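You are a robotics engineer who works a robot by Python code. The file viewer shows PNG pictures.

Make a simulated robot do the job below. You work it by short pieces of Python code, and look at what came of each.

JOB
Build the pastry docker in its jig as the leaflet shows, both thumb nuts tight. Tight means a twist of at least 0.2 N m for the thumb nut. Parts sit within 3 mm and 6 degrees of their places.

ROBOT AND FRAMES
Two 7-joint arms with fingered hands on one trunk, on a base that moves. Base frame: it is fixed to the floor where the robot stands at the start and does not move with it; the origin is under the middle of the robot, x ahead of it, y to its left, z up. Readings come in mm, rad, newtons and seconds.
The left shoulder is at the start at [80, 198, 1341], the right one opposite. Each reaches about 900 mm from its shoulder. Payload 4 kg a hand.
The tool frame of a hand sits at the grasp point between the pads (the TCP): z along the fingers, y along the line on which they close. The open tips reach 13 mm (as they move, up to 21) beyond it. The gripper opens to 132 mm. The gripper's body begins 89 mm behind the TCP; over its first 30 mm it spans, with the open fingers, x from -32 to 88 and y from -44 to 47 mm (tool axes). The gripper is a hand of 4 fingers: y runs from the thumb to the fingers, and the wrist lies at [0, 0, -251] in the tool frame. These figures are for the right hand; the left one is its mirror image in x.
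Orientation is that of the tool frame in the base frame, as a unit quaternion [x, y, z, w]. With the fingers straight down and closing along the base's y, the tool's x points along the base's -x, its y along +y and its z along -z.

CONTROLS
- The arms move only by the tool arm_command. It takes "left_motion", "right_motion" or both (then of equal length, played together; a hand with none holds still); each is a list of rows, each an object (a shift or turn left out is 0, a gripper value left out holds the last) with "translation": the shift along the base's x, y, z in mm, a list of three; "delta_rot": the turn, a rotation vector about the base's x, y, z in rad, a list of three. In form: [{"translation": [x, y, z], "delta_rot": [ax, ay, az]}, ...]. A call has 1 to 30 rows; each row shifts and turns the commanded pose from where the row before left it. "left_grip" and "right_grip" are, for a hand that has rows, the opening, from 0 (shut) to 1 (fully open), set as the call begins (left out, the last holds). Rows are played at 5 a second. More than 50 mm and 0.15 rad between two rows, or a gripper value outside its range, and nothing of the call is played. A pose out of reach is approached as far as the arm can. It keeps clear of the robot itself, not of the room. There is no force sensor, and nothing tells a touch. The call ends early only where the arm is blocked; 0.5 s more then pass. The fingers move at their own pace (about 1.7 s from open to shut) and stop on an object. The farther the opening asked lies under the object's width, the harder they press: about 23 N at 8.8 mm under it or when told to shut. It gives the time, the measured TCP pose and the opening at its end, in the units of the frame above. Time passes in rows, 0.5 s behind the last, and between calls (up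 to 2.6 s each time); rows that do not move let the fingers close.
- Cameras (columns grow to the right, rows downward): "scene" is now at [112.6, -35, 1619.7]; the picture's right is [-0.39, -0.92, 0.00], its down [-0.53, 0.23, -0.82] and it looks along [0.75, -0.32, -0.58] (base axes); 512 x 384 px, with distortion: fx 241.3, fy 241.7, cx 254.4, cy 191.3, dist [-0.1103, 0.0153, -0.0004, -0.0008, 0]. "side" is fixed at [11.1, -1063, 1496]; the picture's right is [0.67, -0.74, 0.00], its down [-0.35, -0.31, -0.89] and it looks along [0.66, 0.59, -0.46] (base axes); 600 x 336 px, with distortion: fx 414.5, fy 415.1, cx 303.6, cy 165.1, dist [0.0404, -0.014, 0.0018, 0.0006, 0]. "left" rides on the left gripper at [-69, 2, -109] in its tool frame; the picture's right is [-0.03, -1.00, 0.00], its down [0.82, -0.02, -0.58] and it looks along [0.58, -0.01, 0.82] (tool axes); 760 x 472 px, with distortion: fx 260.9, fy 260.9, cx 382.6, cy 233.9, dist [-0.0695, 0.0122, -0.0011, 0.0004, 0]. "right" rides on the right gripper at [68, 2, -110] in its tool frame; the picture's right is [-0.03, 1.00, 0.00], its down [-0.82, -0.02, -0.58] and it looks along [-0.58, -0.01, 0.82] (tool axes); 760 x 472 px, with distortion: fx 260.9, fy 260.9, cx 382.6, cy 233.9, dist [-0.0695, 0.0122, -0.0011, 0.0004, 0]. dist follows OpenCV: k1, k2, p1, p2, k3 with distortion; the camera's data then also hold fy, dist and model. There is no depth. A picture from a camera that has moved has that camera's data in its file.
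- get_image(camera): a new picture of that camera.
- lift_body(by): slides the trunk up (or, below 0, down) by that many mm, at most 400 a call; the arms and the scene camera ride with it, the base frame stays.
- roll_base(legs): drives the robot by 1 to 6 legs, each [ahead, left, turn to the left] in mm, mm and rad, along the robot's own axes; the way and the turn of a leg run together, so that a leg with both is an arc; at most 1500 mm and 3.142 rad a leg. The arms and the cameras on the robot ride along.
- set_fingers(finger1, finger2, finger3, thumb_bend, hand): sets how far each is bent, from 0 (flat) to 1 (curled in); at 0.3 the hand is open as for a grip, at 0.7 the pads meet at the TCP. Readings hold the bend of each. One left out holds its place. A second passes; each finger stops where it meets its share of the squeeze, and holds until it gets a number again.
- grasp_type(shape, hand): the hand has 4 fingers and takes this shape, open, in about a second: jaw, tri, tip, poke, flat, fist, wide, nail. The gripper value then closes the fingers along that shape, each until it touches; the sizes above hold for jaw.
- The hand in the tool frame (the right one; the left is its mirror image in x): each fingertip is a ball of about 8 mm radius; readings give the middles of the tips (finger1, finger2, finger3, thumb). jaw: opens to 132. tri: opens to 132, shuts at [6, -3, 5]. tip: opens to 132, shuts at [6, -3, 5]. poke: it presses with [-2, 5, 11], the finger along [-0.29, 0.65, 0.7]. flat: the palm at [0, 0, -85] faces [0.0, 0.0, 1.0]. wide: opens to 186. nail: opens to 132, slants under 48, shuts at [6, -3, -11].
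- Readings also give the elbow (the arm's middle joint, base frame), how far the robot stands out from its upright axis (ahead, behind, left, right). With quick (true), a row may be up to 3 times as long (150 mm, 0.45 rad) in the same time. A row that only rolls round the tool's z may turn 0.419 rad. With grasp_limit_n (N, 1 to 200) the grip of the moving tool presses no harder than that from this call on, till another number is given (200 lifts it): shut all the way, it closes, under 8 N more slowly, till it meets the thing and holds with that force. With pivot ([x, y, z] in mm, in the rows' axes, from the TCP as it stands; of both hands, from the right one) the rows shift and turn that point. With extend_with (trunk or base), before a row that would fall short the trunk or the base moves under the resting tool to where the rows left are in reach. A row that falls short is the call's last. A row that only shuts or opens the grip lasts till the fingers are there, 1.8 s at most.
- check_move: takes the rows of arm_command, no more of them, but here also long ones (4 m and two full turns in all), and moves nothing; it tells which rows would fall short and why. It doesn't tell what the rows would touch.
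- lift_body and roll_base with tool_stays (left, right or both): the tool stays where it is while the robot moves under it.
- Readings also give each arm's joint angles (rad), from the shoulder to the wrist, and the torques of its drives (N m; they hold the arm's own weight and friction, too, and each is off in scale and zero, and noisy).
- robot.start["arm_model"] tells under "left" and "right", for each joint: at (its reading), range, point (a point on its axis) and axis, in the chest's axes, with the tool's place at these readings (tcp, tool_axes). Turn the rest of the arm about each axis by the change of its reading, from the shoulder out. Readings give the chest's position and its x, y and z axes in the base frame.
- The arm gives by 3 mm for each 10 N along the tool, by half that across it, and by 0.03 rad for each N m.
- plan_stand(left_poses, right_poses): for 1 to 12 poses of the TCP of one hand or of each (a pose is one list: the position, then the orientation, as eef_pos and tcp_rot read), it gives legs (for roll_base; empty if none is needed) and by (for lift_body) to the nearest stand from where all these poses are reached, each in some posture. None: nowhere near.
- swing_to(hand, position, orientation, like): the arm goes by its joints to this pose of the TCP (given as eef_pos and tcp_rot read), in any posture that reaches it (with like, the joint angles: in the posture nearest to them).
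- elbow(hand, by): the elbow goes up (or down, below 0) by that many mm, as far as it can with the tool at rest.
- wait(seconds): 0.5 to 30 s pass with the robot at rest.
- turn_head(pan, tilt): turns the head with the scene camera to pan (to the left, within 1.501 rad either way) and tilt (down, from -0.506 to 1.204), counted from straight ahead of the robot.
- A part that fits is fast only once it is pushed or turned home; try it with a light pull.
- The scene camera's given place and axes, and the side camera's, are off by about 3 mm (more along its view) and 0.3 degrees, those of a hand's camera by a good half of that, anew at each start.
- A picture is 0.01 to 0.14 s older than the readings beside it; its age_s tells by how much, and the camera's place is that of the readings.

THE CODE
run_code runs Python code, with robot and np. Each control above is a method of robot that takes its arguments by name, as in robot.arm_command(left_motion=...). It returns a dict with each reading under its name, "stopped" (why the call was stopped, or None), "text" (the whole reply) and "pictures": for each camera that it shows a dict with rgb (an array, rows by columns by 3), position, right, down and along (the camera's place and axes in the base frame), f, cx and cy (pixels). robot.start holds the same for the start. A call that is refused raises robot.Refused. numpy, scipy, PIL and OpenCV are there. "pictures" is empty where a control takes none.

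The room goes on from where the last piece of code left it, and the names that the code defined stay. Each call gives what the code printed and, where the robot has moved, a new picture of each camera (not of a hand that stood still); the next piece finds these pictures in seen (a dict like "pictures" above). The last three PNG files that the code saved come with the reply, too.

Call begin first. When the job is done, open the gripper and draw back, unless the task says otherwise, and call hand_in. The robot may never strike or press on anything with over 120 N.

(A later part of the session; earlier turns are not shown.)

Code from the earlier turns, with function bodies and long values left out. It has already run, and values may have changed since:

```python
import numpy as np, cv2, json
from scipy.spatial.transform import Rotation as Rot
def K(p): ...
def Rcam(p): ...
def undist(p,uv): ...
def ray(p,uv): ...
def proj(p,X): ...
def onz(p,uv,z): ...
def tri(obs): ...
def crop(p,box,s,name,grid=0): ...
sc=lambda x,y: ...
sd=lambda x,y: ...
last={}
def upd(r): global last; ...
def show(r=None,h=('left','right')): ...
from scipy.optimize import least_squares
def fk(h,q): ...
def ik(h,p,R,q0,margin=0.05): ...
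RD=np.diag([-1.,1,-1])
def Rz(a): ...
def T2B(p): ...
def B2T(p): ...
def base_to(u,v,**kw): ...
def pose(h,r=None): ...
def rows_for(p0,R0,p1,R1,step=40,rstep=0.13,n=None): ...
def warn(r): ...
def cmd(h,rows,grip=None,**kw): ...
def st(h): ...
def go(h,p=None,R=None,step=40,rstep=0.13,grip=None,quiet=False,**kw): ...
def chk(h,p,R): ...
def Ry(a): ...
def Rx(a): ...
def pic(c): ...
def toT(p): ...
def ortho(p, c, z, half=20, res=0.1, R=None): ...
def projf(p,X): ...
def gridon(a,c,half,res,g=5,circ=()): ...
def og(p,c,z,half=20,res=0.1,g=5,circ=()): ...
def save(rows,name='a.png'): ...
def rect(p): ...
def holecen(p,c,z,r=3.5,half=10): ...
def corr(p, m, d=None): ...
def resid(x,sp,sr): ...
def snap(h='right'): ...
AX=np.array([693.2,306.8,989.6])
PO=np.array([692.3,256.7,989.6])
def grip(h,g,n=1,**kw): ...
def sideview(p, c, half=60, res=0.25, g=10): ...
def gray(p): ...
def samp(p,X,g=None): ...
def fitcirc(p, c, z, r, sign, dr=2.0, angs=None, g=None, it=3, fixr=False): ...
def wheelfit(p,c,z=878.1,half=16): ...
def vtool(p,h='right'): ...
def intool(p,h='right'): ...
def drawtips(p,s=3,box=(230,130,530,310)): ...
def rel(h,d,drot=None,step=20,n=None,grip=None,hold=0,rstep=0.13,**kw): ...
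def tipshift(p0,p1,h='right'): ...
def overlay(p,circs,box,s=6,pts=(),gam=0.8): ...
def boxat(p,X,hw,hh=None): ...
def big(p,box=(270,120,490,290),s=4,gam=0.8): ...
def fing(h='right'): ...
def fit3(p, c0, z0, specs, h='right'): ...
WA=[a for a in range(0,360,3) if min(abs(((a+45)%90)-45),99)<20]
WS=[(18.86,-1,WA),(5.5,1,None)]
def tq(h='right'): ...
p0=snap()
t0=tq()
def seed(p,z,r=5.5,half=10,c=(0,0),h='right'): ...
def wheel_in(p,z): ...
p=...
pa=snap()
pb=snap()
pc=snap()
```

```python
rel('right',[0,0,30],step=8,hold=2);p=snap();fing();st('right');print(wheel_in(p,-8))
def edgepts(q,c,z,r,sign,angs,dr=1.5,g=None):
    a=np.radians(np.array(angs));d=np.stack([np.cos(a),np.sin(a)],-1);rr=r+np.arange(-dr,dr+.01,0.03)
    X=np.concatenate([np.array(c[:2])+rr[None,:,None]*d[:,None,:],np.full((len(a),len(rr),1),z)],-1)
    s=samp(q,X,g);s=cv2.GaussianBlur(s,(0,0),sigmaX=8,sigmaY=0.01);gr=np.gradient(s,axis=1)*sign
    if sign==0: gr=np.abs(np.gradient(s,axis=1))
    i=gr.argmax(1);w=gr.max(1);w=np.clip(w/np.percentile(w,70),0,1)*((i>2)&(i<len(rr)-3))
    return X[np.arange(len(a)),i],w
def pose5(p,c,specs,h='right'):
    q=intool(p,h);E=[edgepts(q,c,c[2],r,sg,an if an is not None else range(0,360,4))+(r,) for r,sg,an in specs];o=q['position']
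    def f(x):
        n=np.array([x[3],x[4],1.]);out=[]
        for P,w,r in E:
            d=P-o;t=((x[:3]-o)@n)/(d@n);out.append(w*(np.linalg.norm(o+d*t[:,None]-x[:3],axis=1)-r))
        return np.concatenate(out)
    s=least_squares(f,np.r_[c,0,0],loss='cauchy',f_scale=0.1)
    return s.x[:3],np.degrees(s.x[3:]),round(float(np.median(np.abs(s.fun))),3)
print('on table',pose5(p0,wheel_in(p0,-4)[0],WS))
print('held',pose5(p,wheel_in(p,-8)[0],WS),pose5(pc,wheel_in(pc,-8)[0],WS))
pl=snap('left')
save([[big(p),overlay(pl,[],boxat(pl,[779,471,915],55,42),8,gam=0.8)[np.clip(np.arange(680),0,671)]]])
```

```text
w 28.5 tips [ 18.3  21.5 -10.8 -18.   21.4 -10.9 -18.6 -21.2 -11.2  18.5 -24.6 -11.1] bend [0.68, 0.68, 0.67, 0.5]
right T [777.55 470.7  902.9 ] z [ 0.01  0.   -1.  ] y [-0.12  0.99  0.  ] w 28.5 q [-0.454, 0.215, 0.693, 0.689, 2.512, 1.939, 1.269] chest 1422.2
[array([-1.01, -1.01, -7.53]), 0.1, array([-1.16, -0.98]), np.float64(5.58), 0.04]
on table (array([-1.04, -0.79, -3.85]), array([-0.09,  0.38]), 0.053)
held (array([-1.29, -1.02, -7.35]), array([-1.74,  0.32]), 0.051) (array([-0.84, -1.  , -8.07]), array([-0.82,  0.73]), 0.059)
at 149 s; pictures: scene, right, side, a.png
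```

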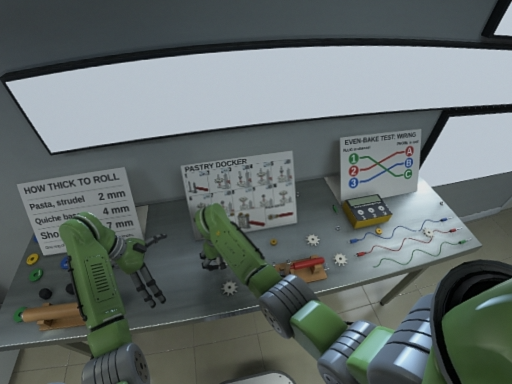

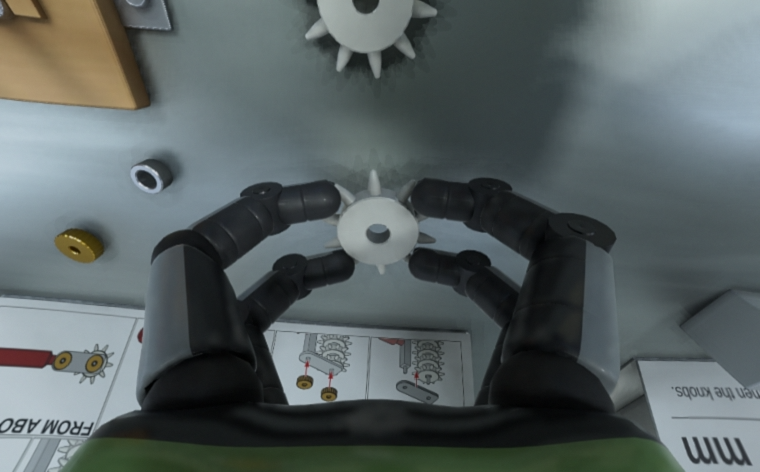

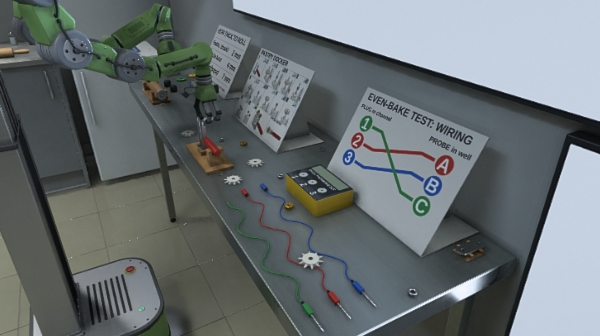

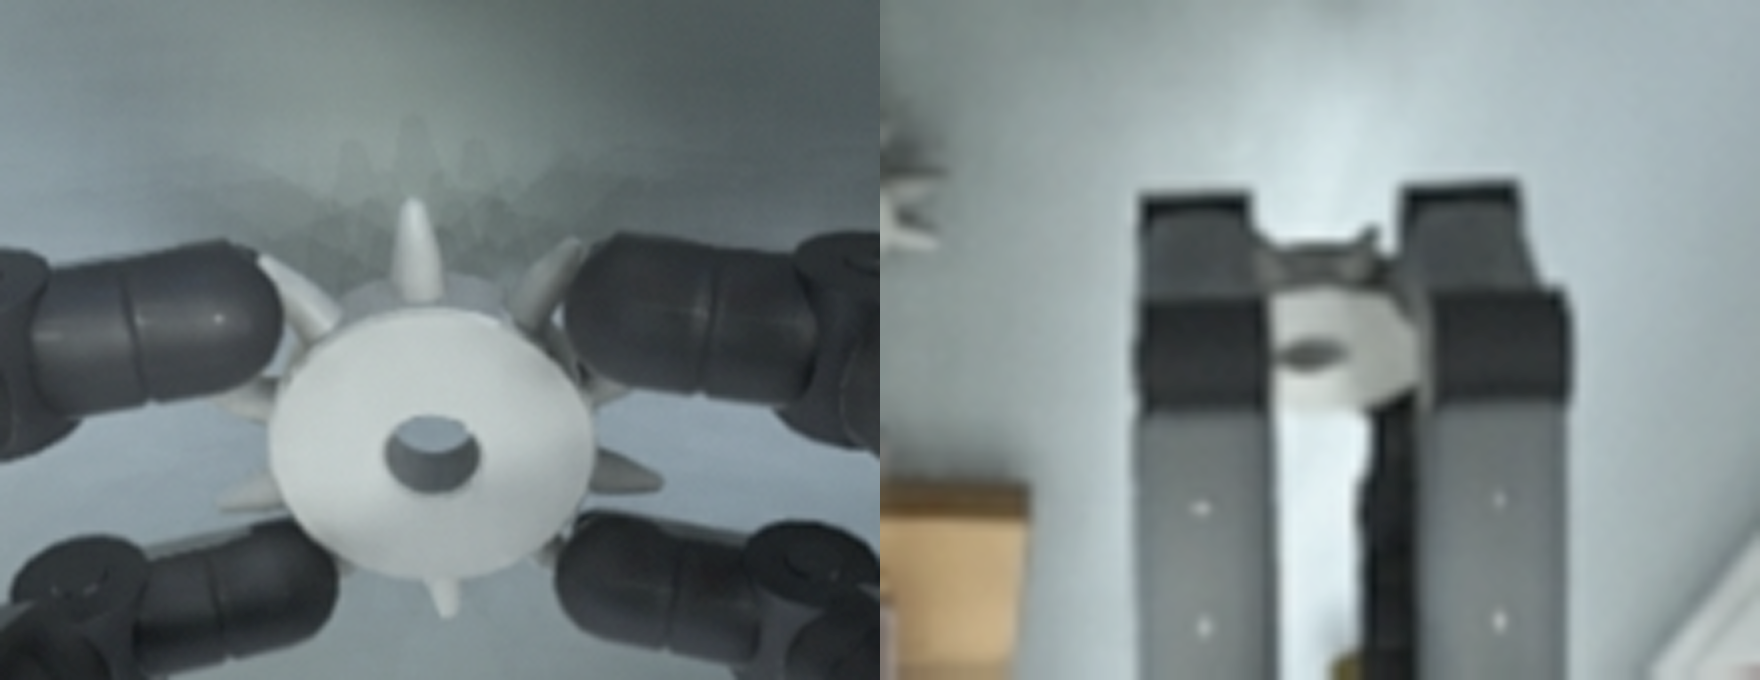

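```python
upd(robot.wait(seconds=5));p=snap();w1=pose5(p,wheel_in(p,-8)[0],WS);print(w1)
if w1[0][2]<-6.8:
    go('right',[778,440,1015],None,step=15)
    p=snap();print(pose5(p,wheel_in(p,-8)[0],WS))
    RA=Rz(-np.pi/2)@RD
    go('right',[694,330,1012],RA,step=15,rstep=0.1)
    rel('right',[0,0,0],hold=2);p=snap();print(pose5(p,wheel_in(p,-8)[0],WS))
    save([[og(p,AX,AX[2],15,0.05,g=2,circ=[(AX[0],AX[1],2.5)]),og(p,PO,PO[2],15,0.05,g=2,circ=[(PO[0],PO[1],2.5)])]])
```

```text
(array([-1.28, -1.  , -7.35]), array([-1.63,  0.12]), 0.045)
right T [ 778.93  440.36 1015.  ] z [ 0.01  0.   -1.  ] y [-0.12  0.99  0.  ] w 28.1 q [-0.394, 0.084, 1.051, 0.707, 2.29, 2.318, 0.986] chest 1426.9
(array([-1.73, -0.93, -7.25]), array([-1.21,  1.11]), 0.063)
right T [ 693.98  329.75 1012.9 ] z [-0.01 -0.   -1.  ] y [ 1.    0.   -0.01] w 28.1 q [-0.209, -0.342, 1.086, 1.251, 2.019, 2.665, 2.217] chest 1429.2
(array([-2.03, -0.89, -6.97]), array([-1.59,  0.71]), 0.078)
at 161 s; pictures: scene, right, side, a.png
```

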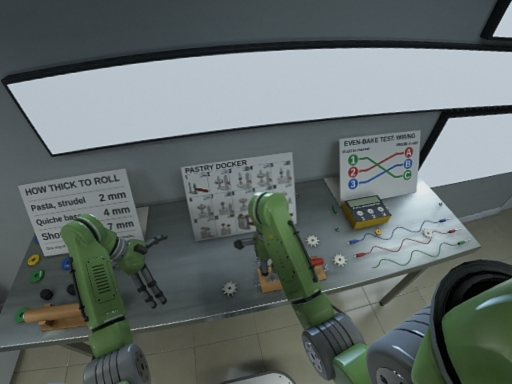

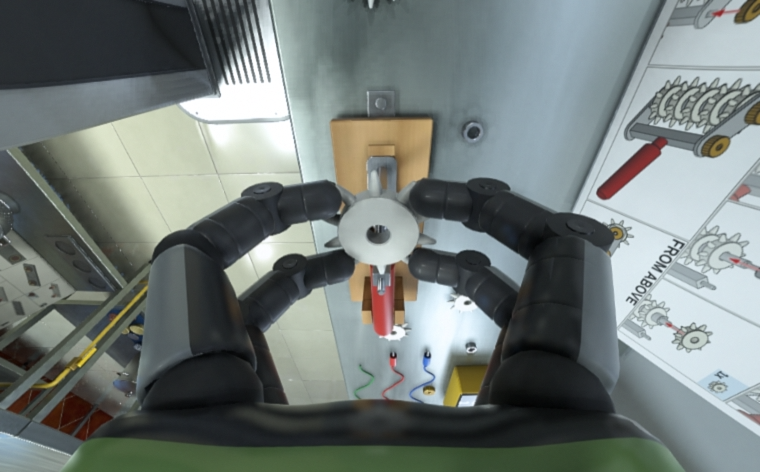

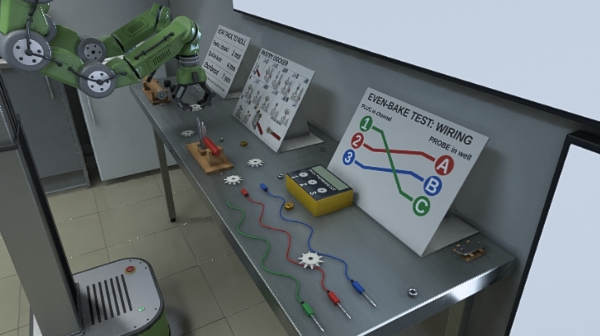

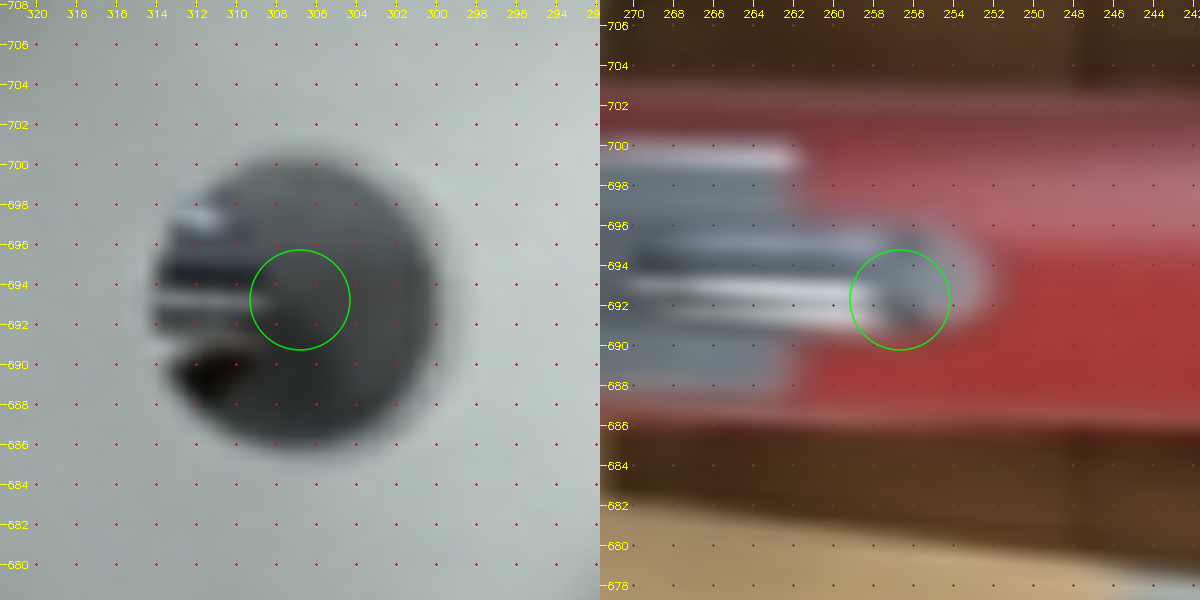

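```python
def avgpose(h='right',p=None):
    p=p or snap(h);tp,tR=vtool(p,h);return 0.6*tp+0.4*p['tp'],tR
def servo(target,off,z,R,n=2,tol=0.35,h='right'):
    # put the tool point off (tool axes) over target (u,v), TCP at height z
    for k in range(n):
        tp,tR=avgpose(h);X=tp+tR@np.array(off,float)
        d=np.r_[np.array(target[:2])-X[:2],z-tp[2]];rv=Rot.from_matrix(R@tR.T).as_rotvec()
        if k: d*=0.6;rv*=0.6
        rel(h,d,rv,step=10,hold=1)
    p=snap(h);tp,tR=avgpose(h,p);X=tp+tR@np.array(off,float);print('servo err',X[:2]-np.array(target[:2]),'z',round(tp[2],1));return p
p=servo(AX,(-1.8,-0.9,-3),996,RA)
print(pose5(p,wheel_in(p,-7)[0],WS));t0=tq()
a=big(p)
rel('right',[0,0,-12],step=3,hold=1);p=snap();st('right');print(pose5(p,wheel_in(p,-7)[0],WS),tq()-t0)
save([[a,big(p)]])
```

```text
servo err [-1.06  0.04] z 995.9
(array([-1.94, -0.9 , -7.02]), array([-1.43,  0.77]), 0.057)
right T [694.45 309.72 984.8 ] z [ 0.  0. -1.] y [ 1.   -0.01  0.  ] w 28.1 q [-0.148, -0.325, 0.951, 1.328, 2.121, 2.552, 2.26] chest 1429.2
(array([-2.16, -0.88, -6.74]), array([-1.75,  0.15]), 0.06) [-0.63  0.75  0.28 -0.33 -0.16  0.12  0.01]
at 164 s; pictures: scene, right, side, a.png
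```

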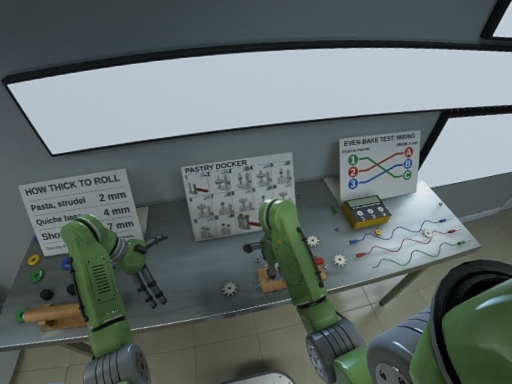

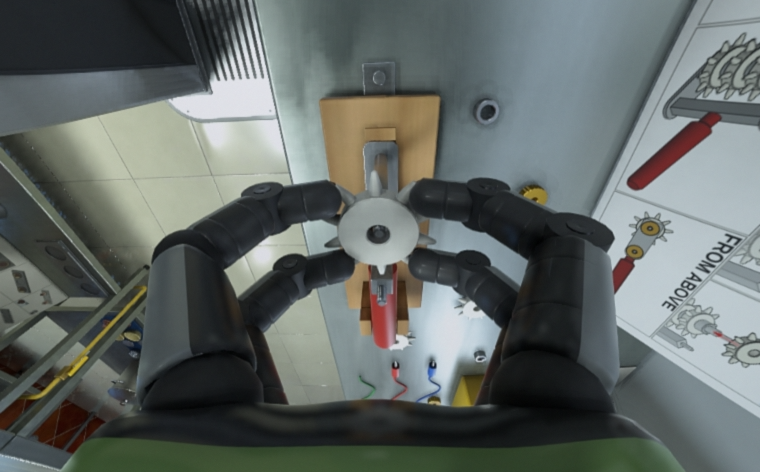

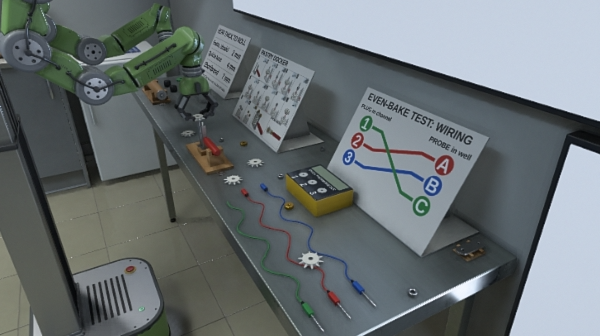

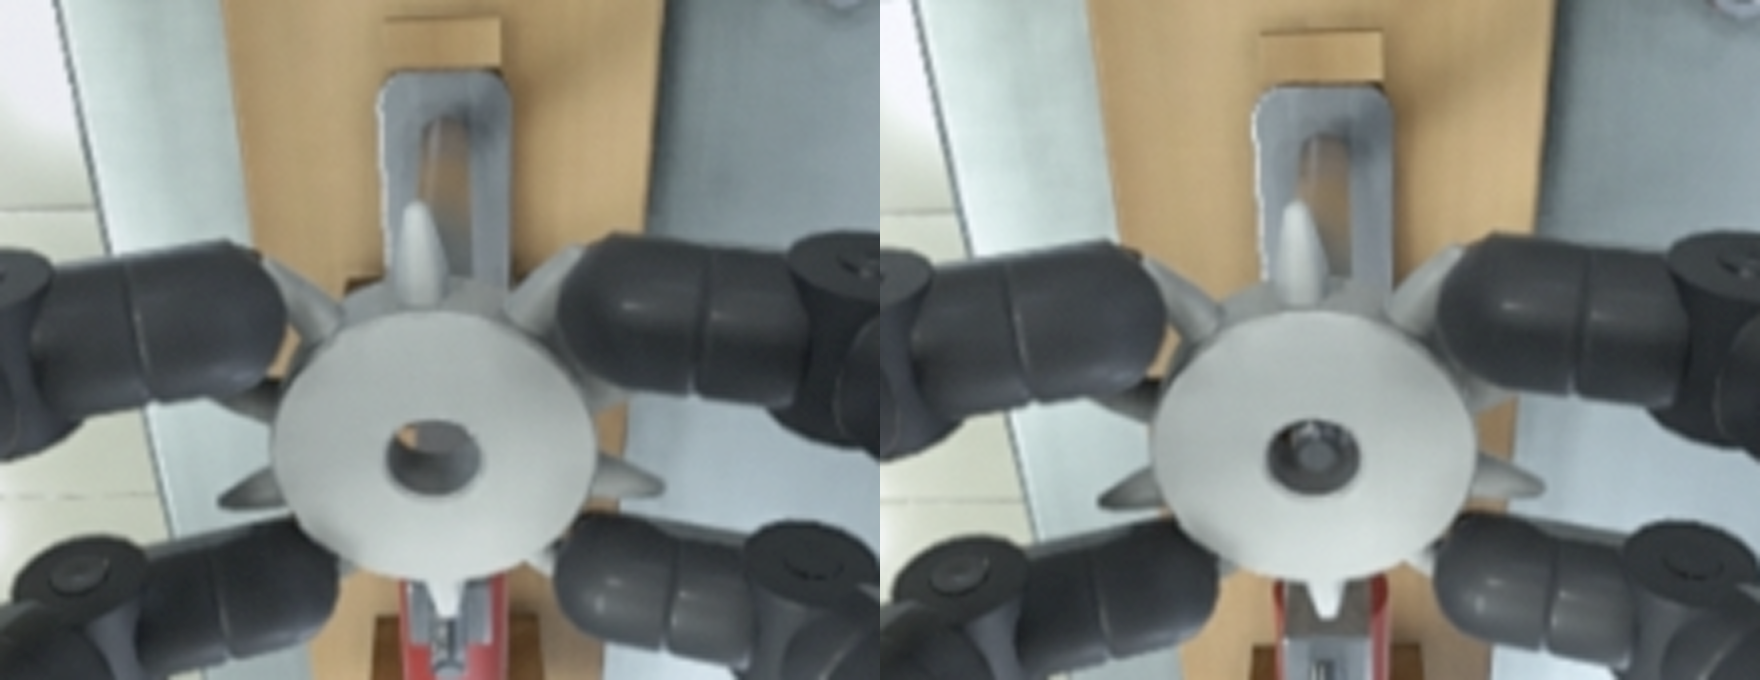

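```python
t0=tq();ims=[]
for z in [968,945,925,913]:
    tp,tR=avgpose();X=tp+tR@np.array([-2,-0.9,-3])
    rel('right',[0.3*(AX[0]-X[0]),0.3*(AX[1]-X[1]),z-tp[2]],step=4,hold=1);p=snap()
    w=pose5(p,fit3(p,(-2,-0.9),-7,WS[:1])[0],WS[:1]);dt=tq()-t0;t0=tq()
    print(z,p['tp'],w,dt);ims.append(big(p,s=3))
    if abs(w[0][2]+7)>3: break
pl=snap('left');ims.append(overlay(pl,[],boxat(pl,[693,307,930],55,42),6,gam=0.8)[np.clip(np.arange(510),0,503)])
ims+=[ims[0]*0]*(6-len(ims))
save([ims[:3],ims[3:6]])
```

```text
968 [693.65 308.63 967.  ] (array([-2.25, -0.91, -6.65]), array([-2.37,  0.45]), 0.052) [-0.5  -0.26 -0.51  0.16  0.33  0.1   0.08]
945 [693.68 308.53 944.7 ] (array([-2.05, -0.79, -6.22]), array([0.25, 1.45]), 0.083) [-0.07  0.23 -0.13  0.6   0.2   0.04  0.02]
925 [694.29 308.94 924.9 ] (array([-2.55, -0.58, -6.41]), array([-2.45, -0.75]), 0.049) [ 0.21 -0.18 -0.02  0.31  0.06 -0.09 -0.01]
913 [692.22 308.16 914.6 ] (array([-2.7 , -0.52, -6.21]), array([-2.39, -0.83]), 0.055) [ 0.01 -0.45 -0.6  -0.17 -0.07  0.12 -0.02]
at 169 s; pictures: scene, right, side, a.png
```

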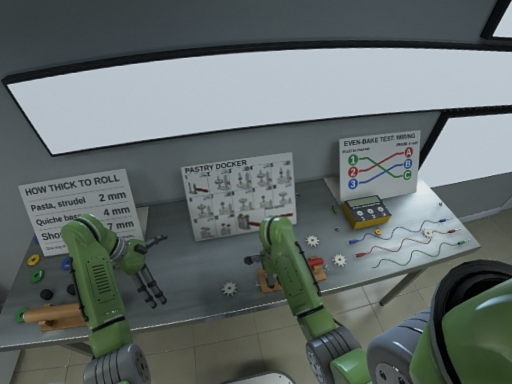

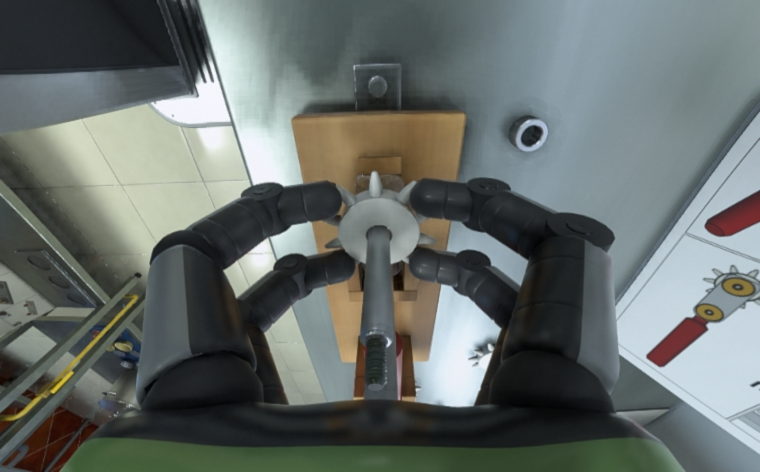

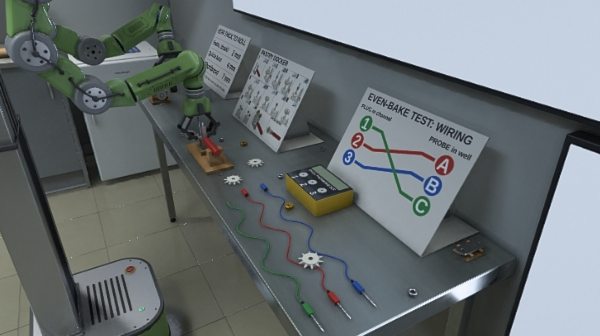

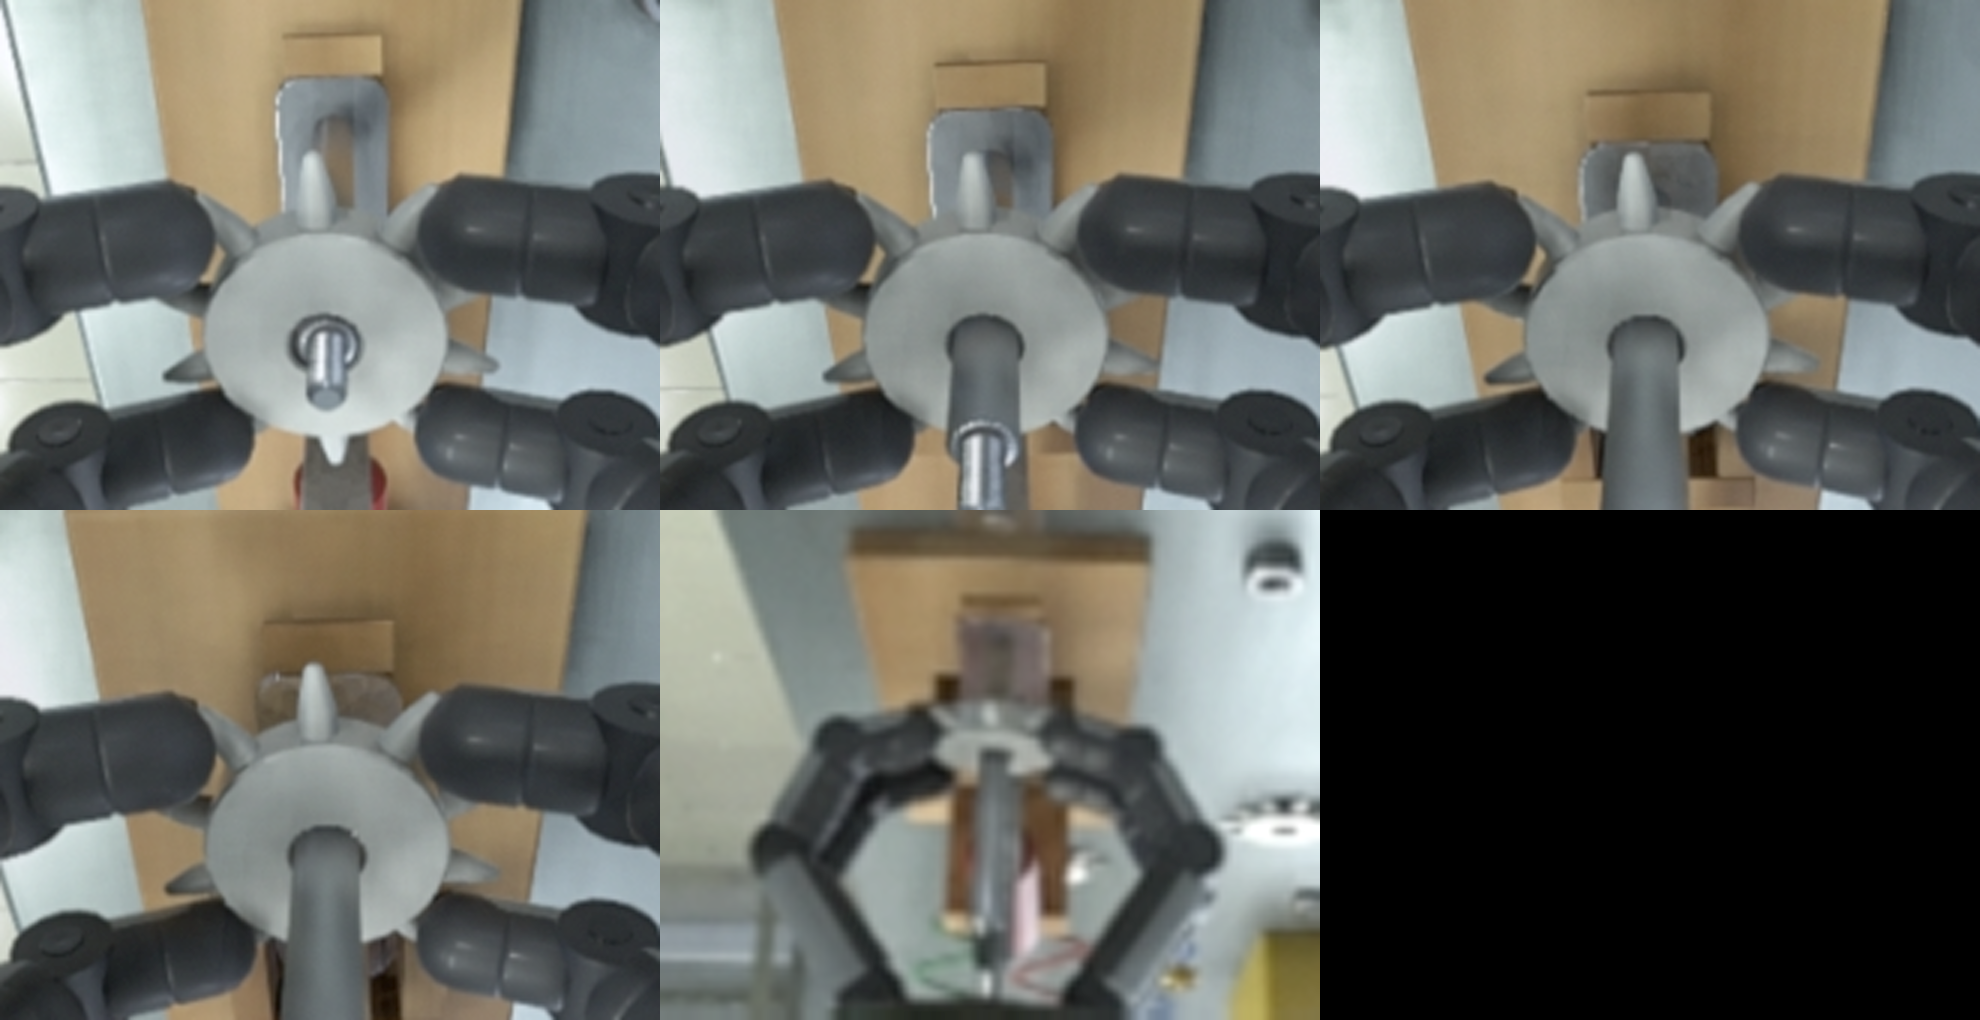

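```python
pth=snap()
rel('right',[0,0,-4],step=2,hold=1);print(tq()-t0)
grip('right',0.36,n=1);rel('right',[0,0,0],hold=2);pa=snap();fing()
rel('right',[0,0,95],step=12,hold=1);pb=snap();st('right')
print(fitcirc(pb,AX[:2],896,19,-1,3,WA))
save([[big(pa),big(pb,(270,60,490,230)),overlay(pth,[],(350,320,405,405),8,gam=0.6)]])
```

```text
[-0.16  0.56 -0.04 -0.44  0.    0.03 -0.02]
w 47.8 tips [ 18.1  31.7 -10.2 -18.   31.  -10.1 -17.6 -32.6 -11.6  18.6 -31.8 -10.9] bend [0.59, 0.59, 0.59, 0.41]
right T [ 694.77  310.04 1005.8 ] z [-0.  0. -1.] y [ 1.   -0.01 -0.  ] w 47.8 q [-0.148, -0.339, 1.016, 1.319, 2.035, 2.655, 2.176] chest 1430.4
(array([693.07, 308.65]), np.float64(18.902949890700878), 0.030520660529168353)
at 174 s; pictures: scene, right, side
```

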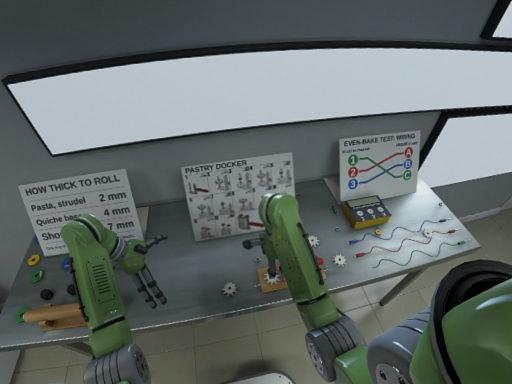

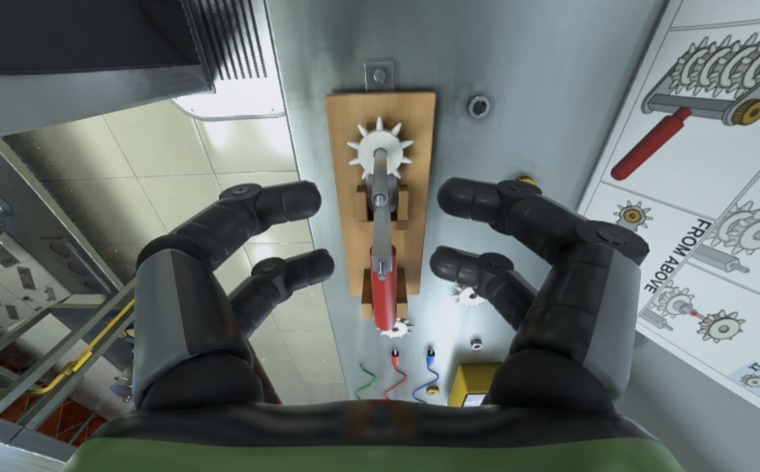

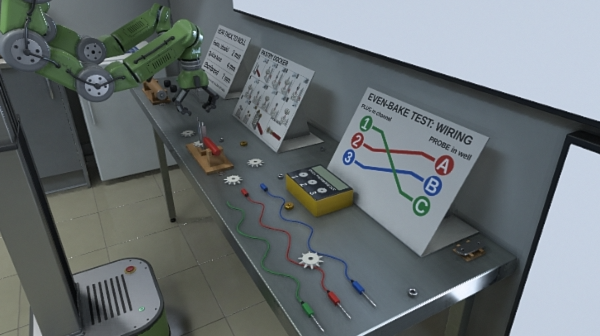

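```python
ZT=870.6   # table top in my camera frame
go('right',[793,339,1006],RD)
go('right',[793,339,900],RD,grip=0.22,step=25)
rel('right',[0,0,0],hold=3);p=snap();fing()
def ringfit(p,c,z,r=5.5,half=10,ro=8.5):
    P,s=holecen(p,c,z,r,half);c1,r1,e1=fitcirc(p,P,z,r,1,1.2);c2,r2,e2=fitcirc(p,c1,z,ro,0,1.2)
    print('ring',c1,round(r1,2),round(e1,2),'outer',c2,round(r2,2),round(e2,2),'score',round(float(s),2));return c1
cs=ringfit(p,(775,339),880.6);print(vtool(p)[0])
save([[overlay(p,[(*cs,880.6,5.5),(*cs,880.6,8.5),(*cs,ZT,8.5)],boxat(p,[*cs,876],60,50),8)]],'b.png')
```

```text
right T [ 792.31  336.66 1004.7 ] z [-0. -0. -1.] y [-0.  1. -0.] w 47.8 q [-0.18, 0.033, 0.997, 0.815, 2.276, 2.339, 0.867] chest 1432.9
right T [794.07 339.33 901.  ] z [ 0.  0. -1.] y [-0.  1.  0.] w 28.6 q [-0.187, 0.131, 0.663, 0.841, 2.478, 2.002, 1.082] chest 1427.7
w 28.9 tips [ 18.   23.2 -11.1 -18.3  22.2 -11.3 -18.2 -23.2 -11.   18.7 -22.4 -11. ] bend [0.66, 0.66, 0.66, 0.5]
ring [775.07 339.8 ] 5.5 0.09 outer [774.99 339.78] 8.55 0.1 score 0.9
[794.23 340.77 899.7 ]
at 179 s; pictures: scene, right, side, b.png
```

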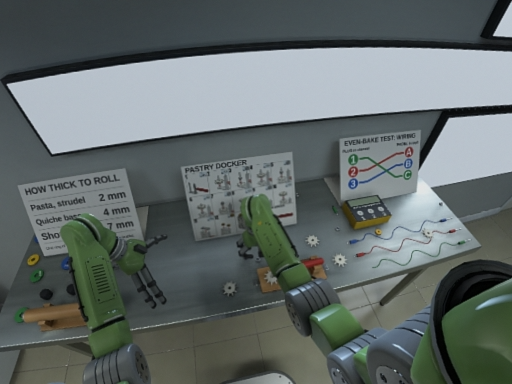

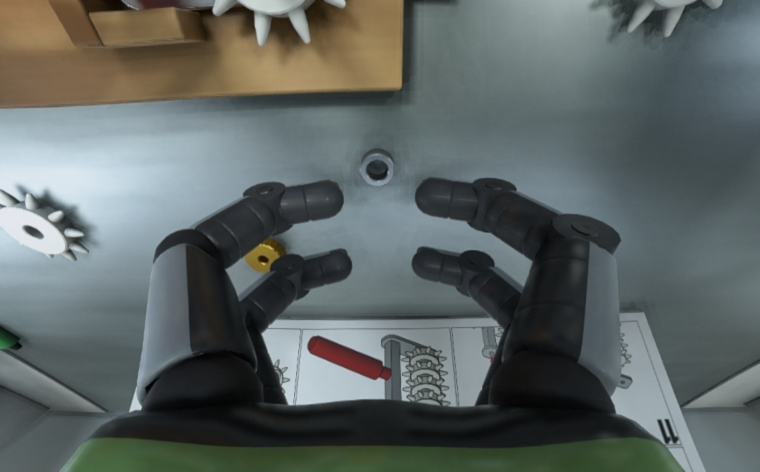

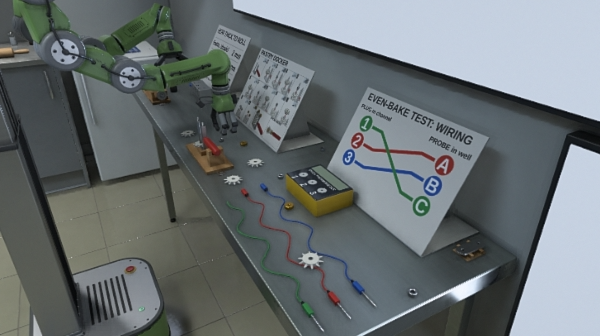

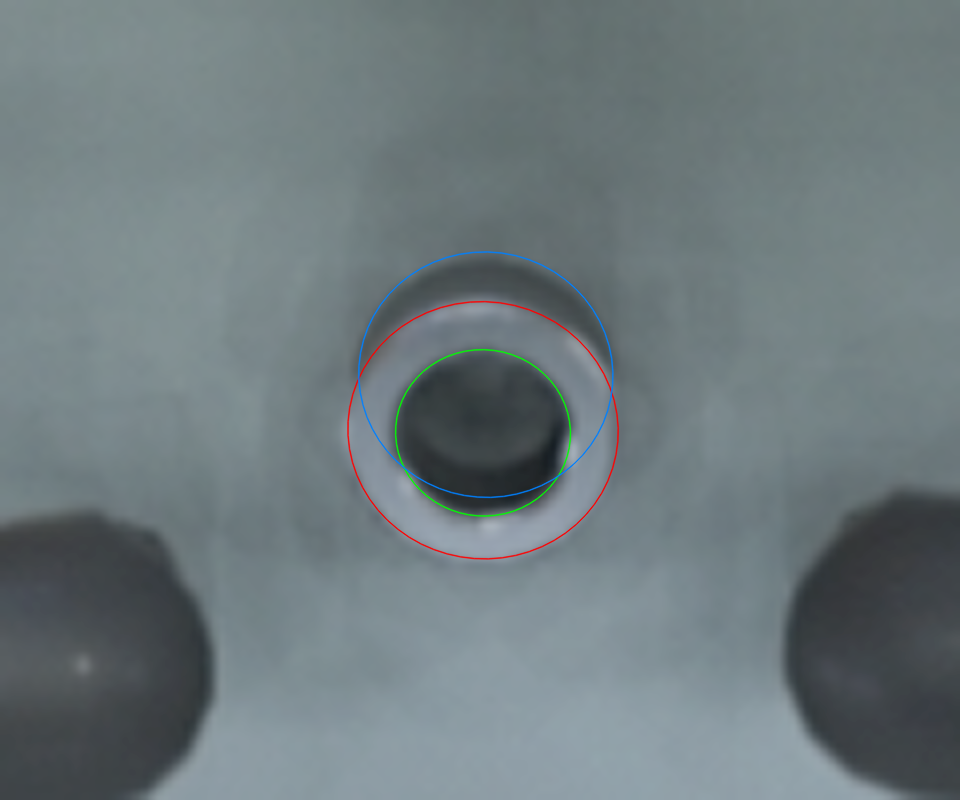

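View /workdir/runs/start0/a.png

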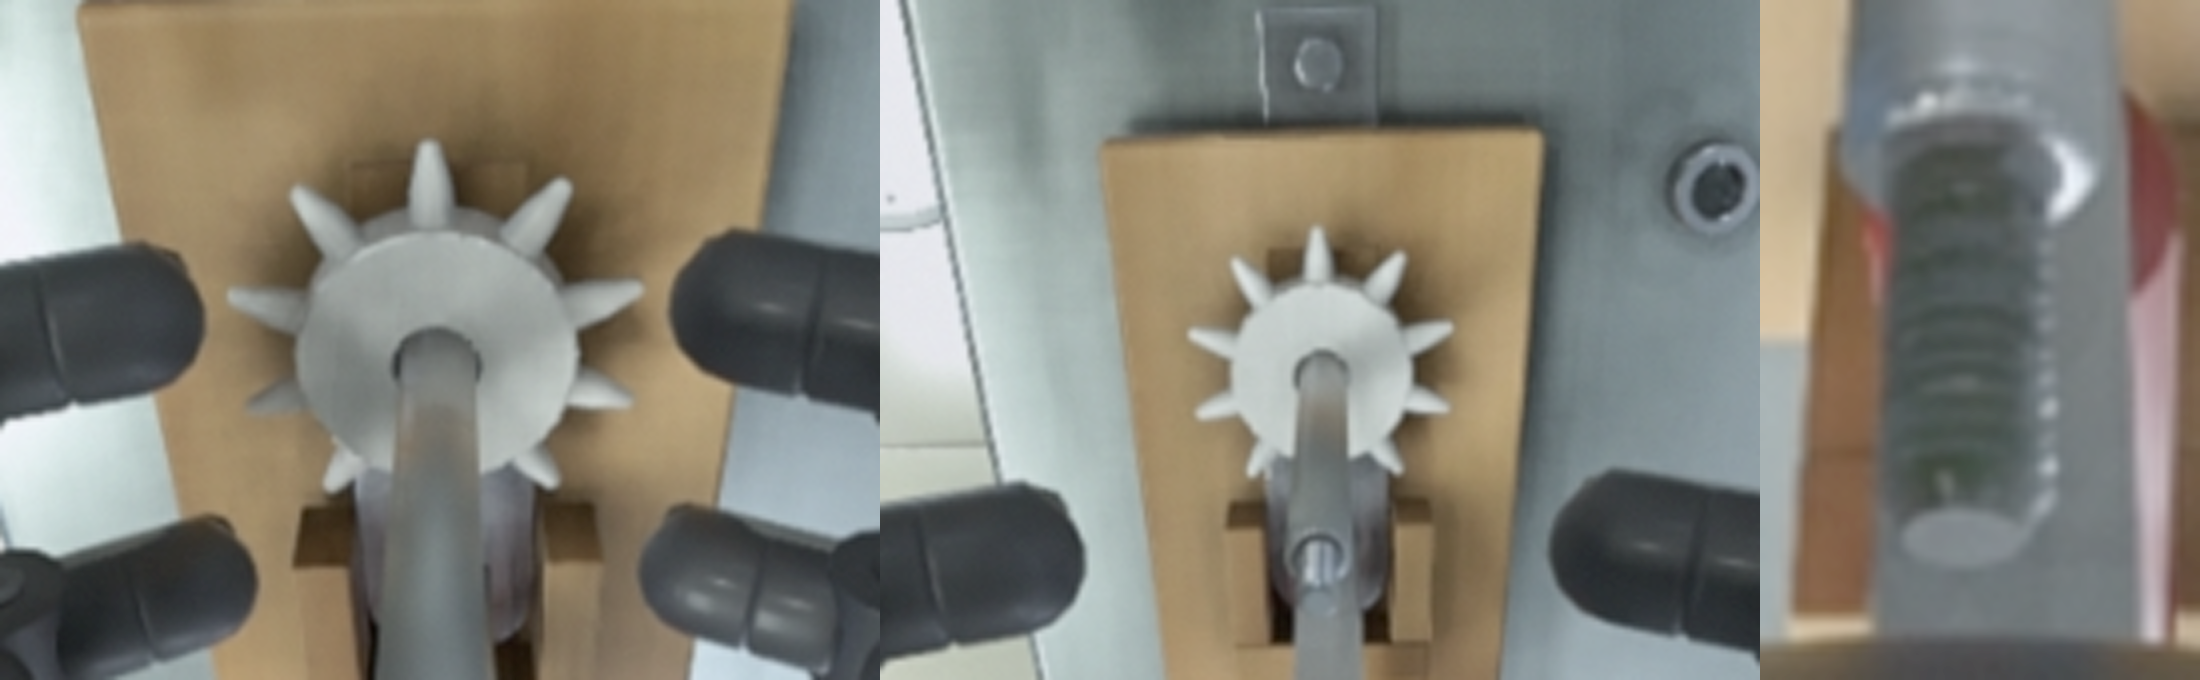

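```python
def touchdown(zt,h='right',extra=3,thr=-1.8,stepz=0.8):
    # go to 2 mm over the expected touch height, then on in small steps till the torques drop
    tp,_=avgpose(h);rel(h,[0,0,zt+2-tp[2]],step=4,hold=1);t0=tq(h);rel(h,[0,0,-0.3]);t0=(t0+tq(h))/2
    for k in range(int((2+extra)/stepz)):
        rel(h,[0,0,-stepz]);d=(tq(h)-t0)[1:4].sum()
        if d<thr: break
    print('touch after',k+1,'steps, torque',round(d,2),'z',avgpose(h)[0][2].round(1))
def visalign(X,off,z,R,p,h='right'):
    # X: thing as measured in picture p; bring tool point off over it
    tp,tR=vtool(p,h);tgt=np.r_[np.array(X[:2])-(R@np.array(off,float))[:2],z]
    rel(h,tgt-tp,Rot.from_matrix(R@tR.T).as_rotvec(),step=8,rstep=0.1,hold=1)
RS=Rz(-0.4)@RD
visalign(cs,(18,0,0),884,RS,p);p=snap();cs=ringfit(p,cs,880.6);tp,tR=vtool(p);print(tR.T@(np.r_[cs,880.6]-tp))
visalign(cs,(18,0,0),874,RS,p);p=snap();cs=ringfit(p,cs,880.6);tp,tR=vtool(p);print(tR.T@(np.r_[cs,880.6]-tp))
visalign(cs,(18,0,0),872,RS,p)
touchdown(868)
p=snap();cs=ringfit(p,cs,880.6);tp,tR=vtool(p);print(tR.T@(np.r_[cs,880.6]-tp))
SS=[(5.5,1,None),(8.55,0,None)]
def ring_in(p,z,c=(18,0)):
    q=intool(p);P,s=holecen(q,c,z,5.5,9);c1,r1,e1=fitcirc(q,P,z,5.5,1,1.2);c2,r2,e2=fitcirc(q,c1,z,8.5,0,1.2,[a for a in range(0,360,4) if abs((a+90)%180-90)<55])
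    print('ring in hand at z',z,c1,round(r1,2),round(e1,2),'outer',c2,round(r2,2),round(e2,2));return c1
ring_in(p,-12.6)
save([[big(p,(310,150,450,270),6)]])
```

```text
ring [775.54 339.18] 5.51 0.08 outer [775.48 339.15] 8.6 0.11 score 0.92
[18.1  -0.03  4.91]
ring [774.69 339.64] 5.51 0.09 outer [774.61 339.65] 8.56 0.05 score 0.9
[18.56  0.59 -6.63]
touch after 4 steps, torque -2.49 z 867.5
ring [775.07 340.32] 5.5 0.1 outer [775.04 340.42] 8.64 0.08 score 0.87
[ 17.15  -0.58 -12.75]
ring in hand at z -12.6 [17.07 -0.6 ] 5.52 0.1 outer [17.1  -0.58] 8.71 0.04
at 185 s; pictures: scene, right, side, a.png
```

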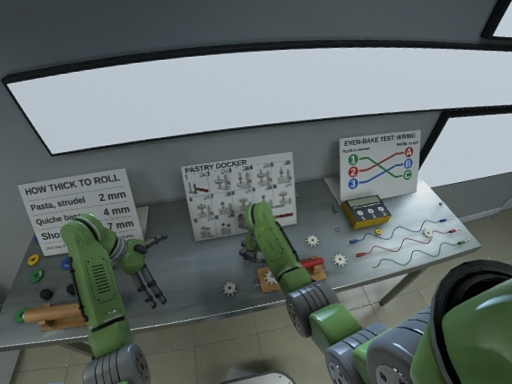

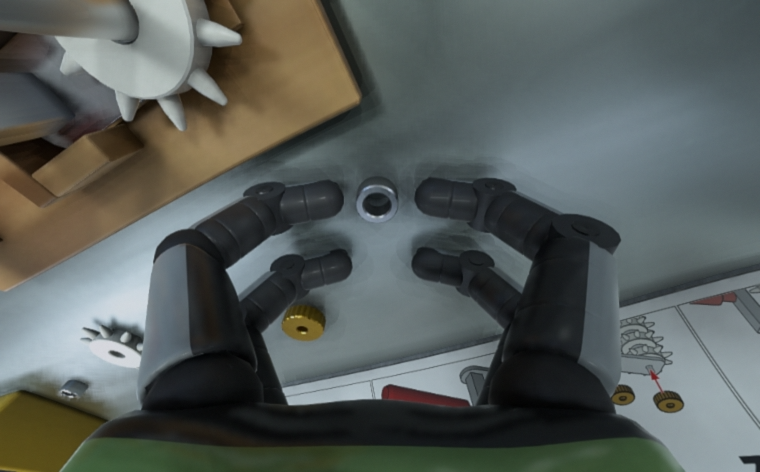

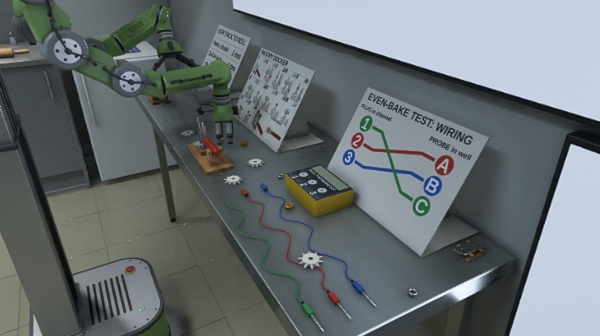

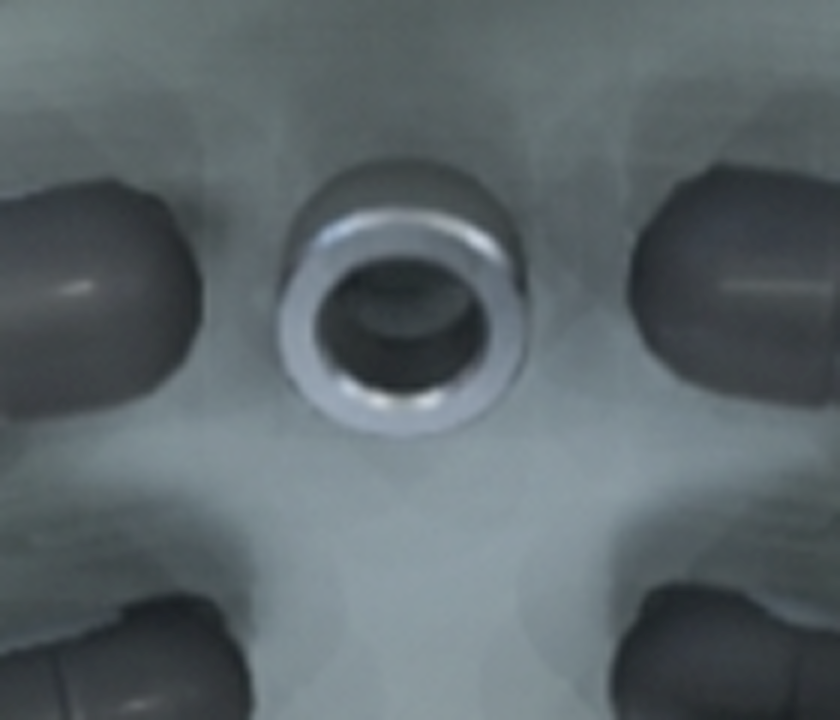

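```python
rel('right',[0,0,1.5]);rel('right',RS@np.array([-1.0,-0.5,0]),hold=1);rel('right',[0,0,-1.2],hold=1)
p=snap();ring_in(p,-12.6)
grip('right',0.0,n=1,grasp_limit_n=5);pa=snap();fing();ring_in(pa,-12.6)
rel('right',[0,0,8],hold=2);pb=snap();fing();ring_in(pb,-12.6)
upd(robot.wait(seconds=3));pc=snap();fing();ring_in(pc,-12.6)
B=(320,160,440,260)
save([[big(pa,B,5),big(pb,B,5),big(pc,B,5)]])
```

```text
ring in hand at z -12.6 [17.98  0.  ] 5.49 0.09 outer [18.04  0.  ] 8.69 0.04
w 13.3 tips [ 17.8  14.4  -9.8 -17.7  11.9 -10.5 -18.3 -11.4 -11.   18.8 -16.2 -10.7] bend [0.72, 0.73, 0.73, 0.55]
ring in hand at z -12.6 [17.89 -0.59] 5.44 0.09 outer [17.96 -0.56] 8.72 0.04
w 5.6 tips [ 18.   12.4 -11.  -18.1   5.6 -10.6 -18.4  -6.1 -11.5  19.1 -13.9 -10.7] bend [0.72, 0.75, 0.75, 0.56]
ring in hand at z -12.6 [21.64  0.3 ] 5.03 0.05 outer [21.7   0.27] 8.08 0.04
w 4.9 tips [ 18.   12.4 -11.  -18.1   5.6 -10.6 -18.4  -6.1 -11.5  19.1 -13.9 -10.7] bend [0.72, 0.76, 0.75, 0.56]
ring in hand at z -12.6 [21.65  0.3 ] 5.04 0.06 outer [21.73  0.27] 8.07 0.04
at 191 s; pictures: scene, right, side, a.png
```

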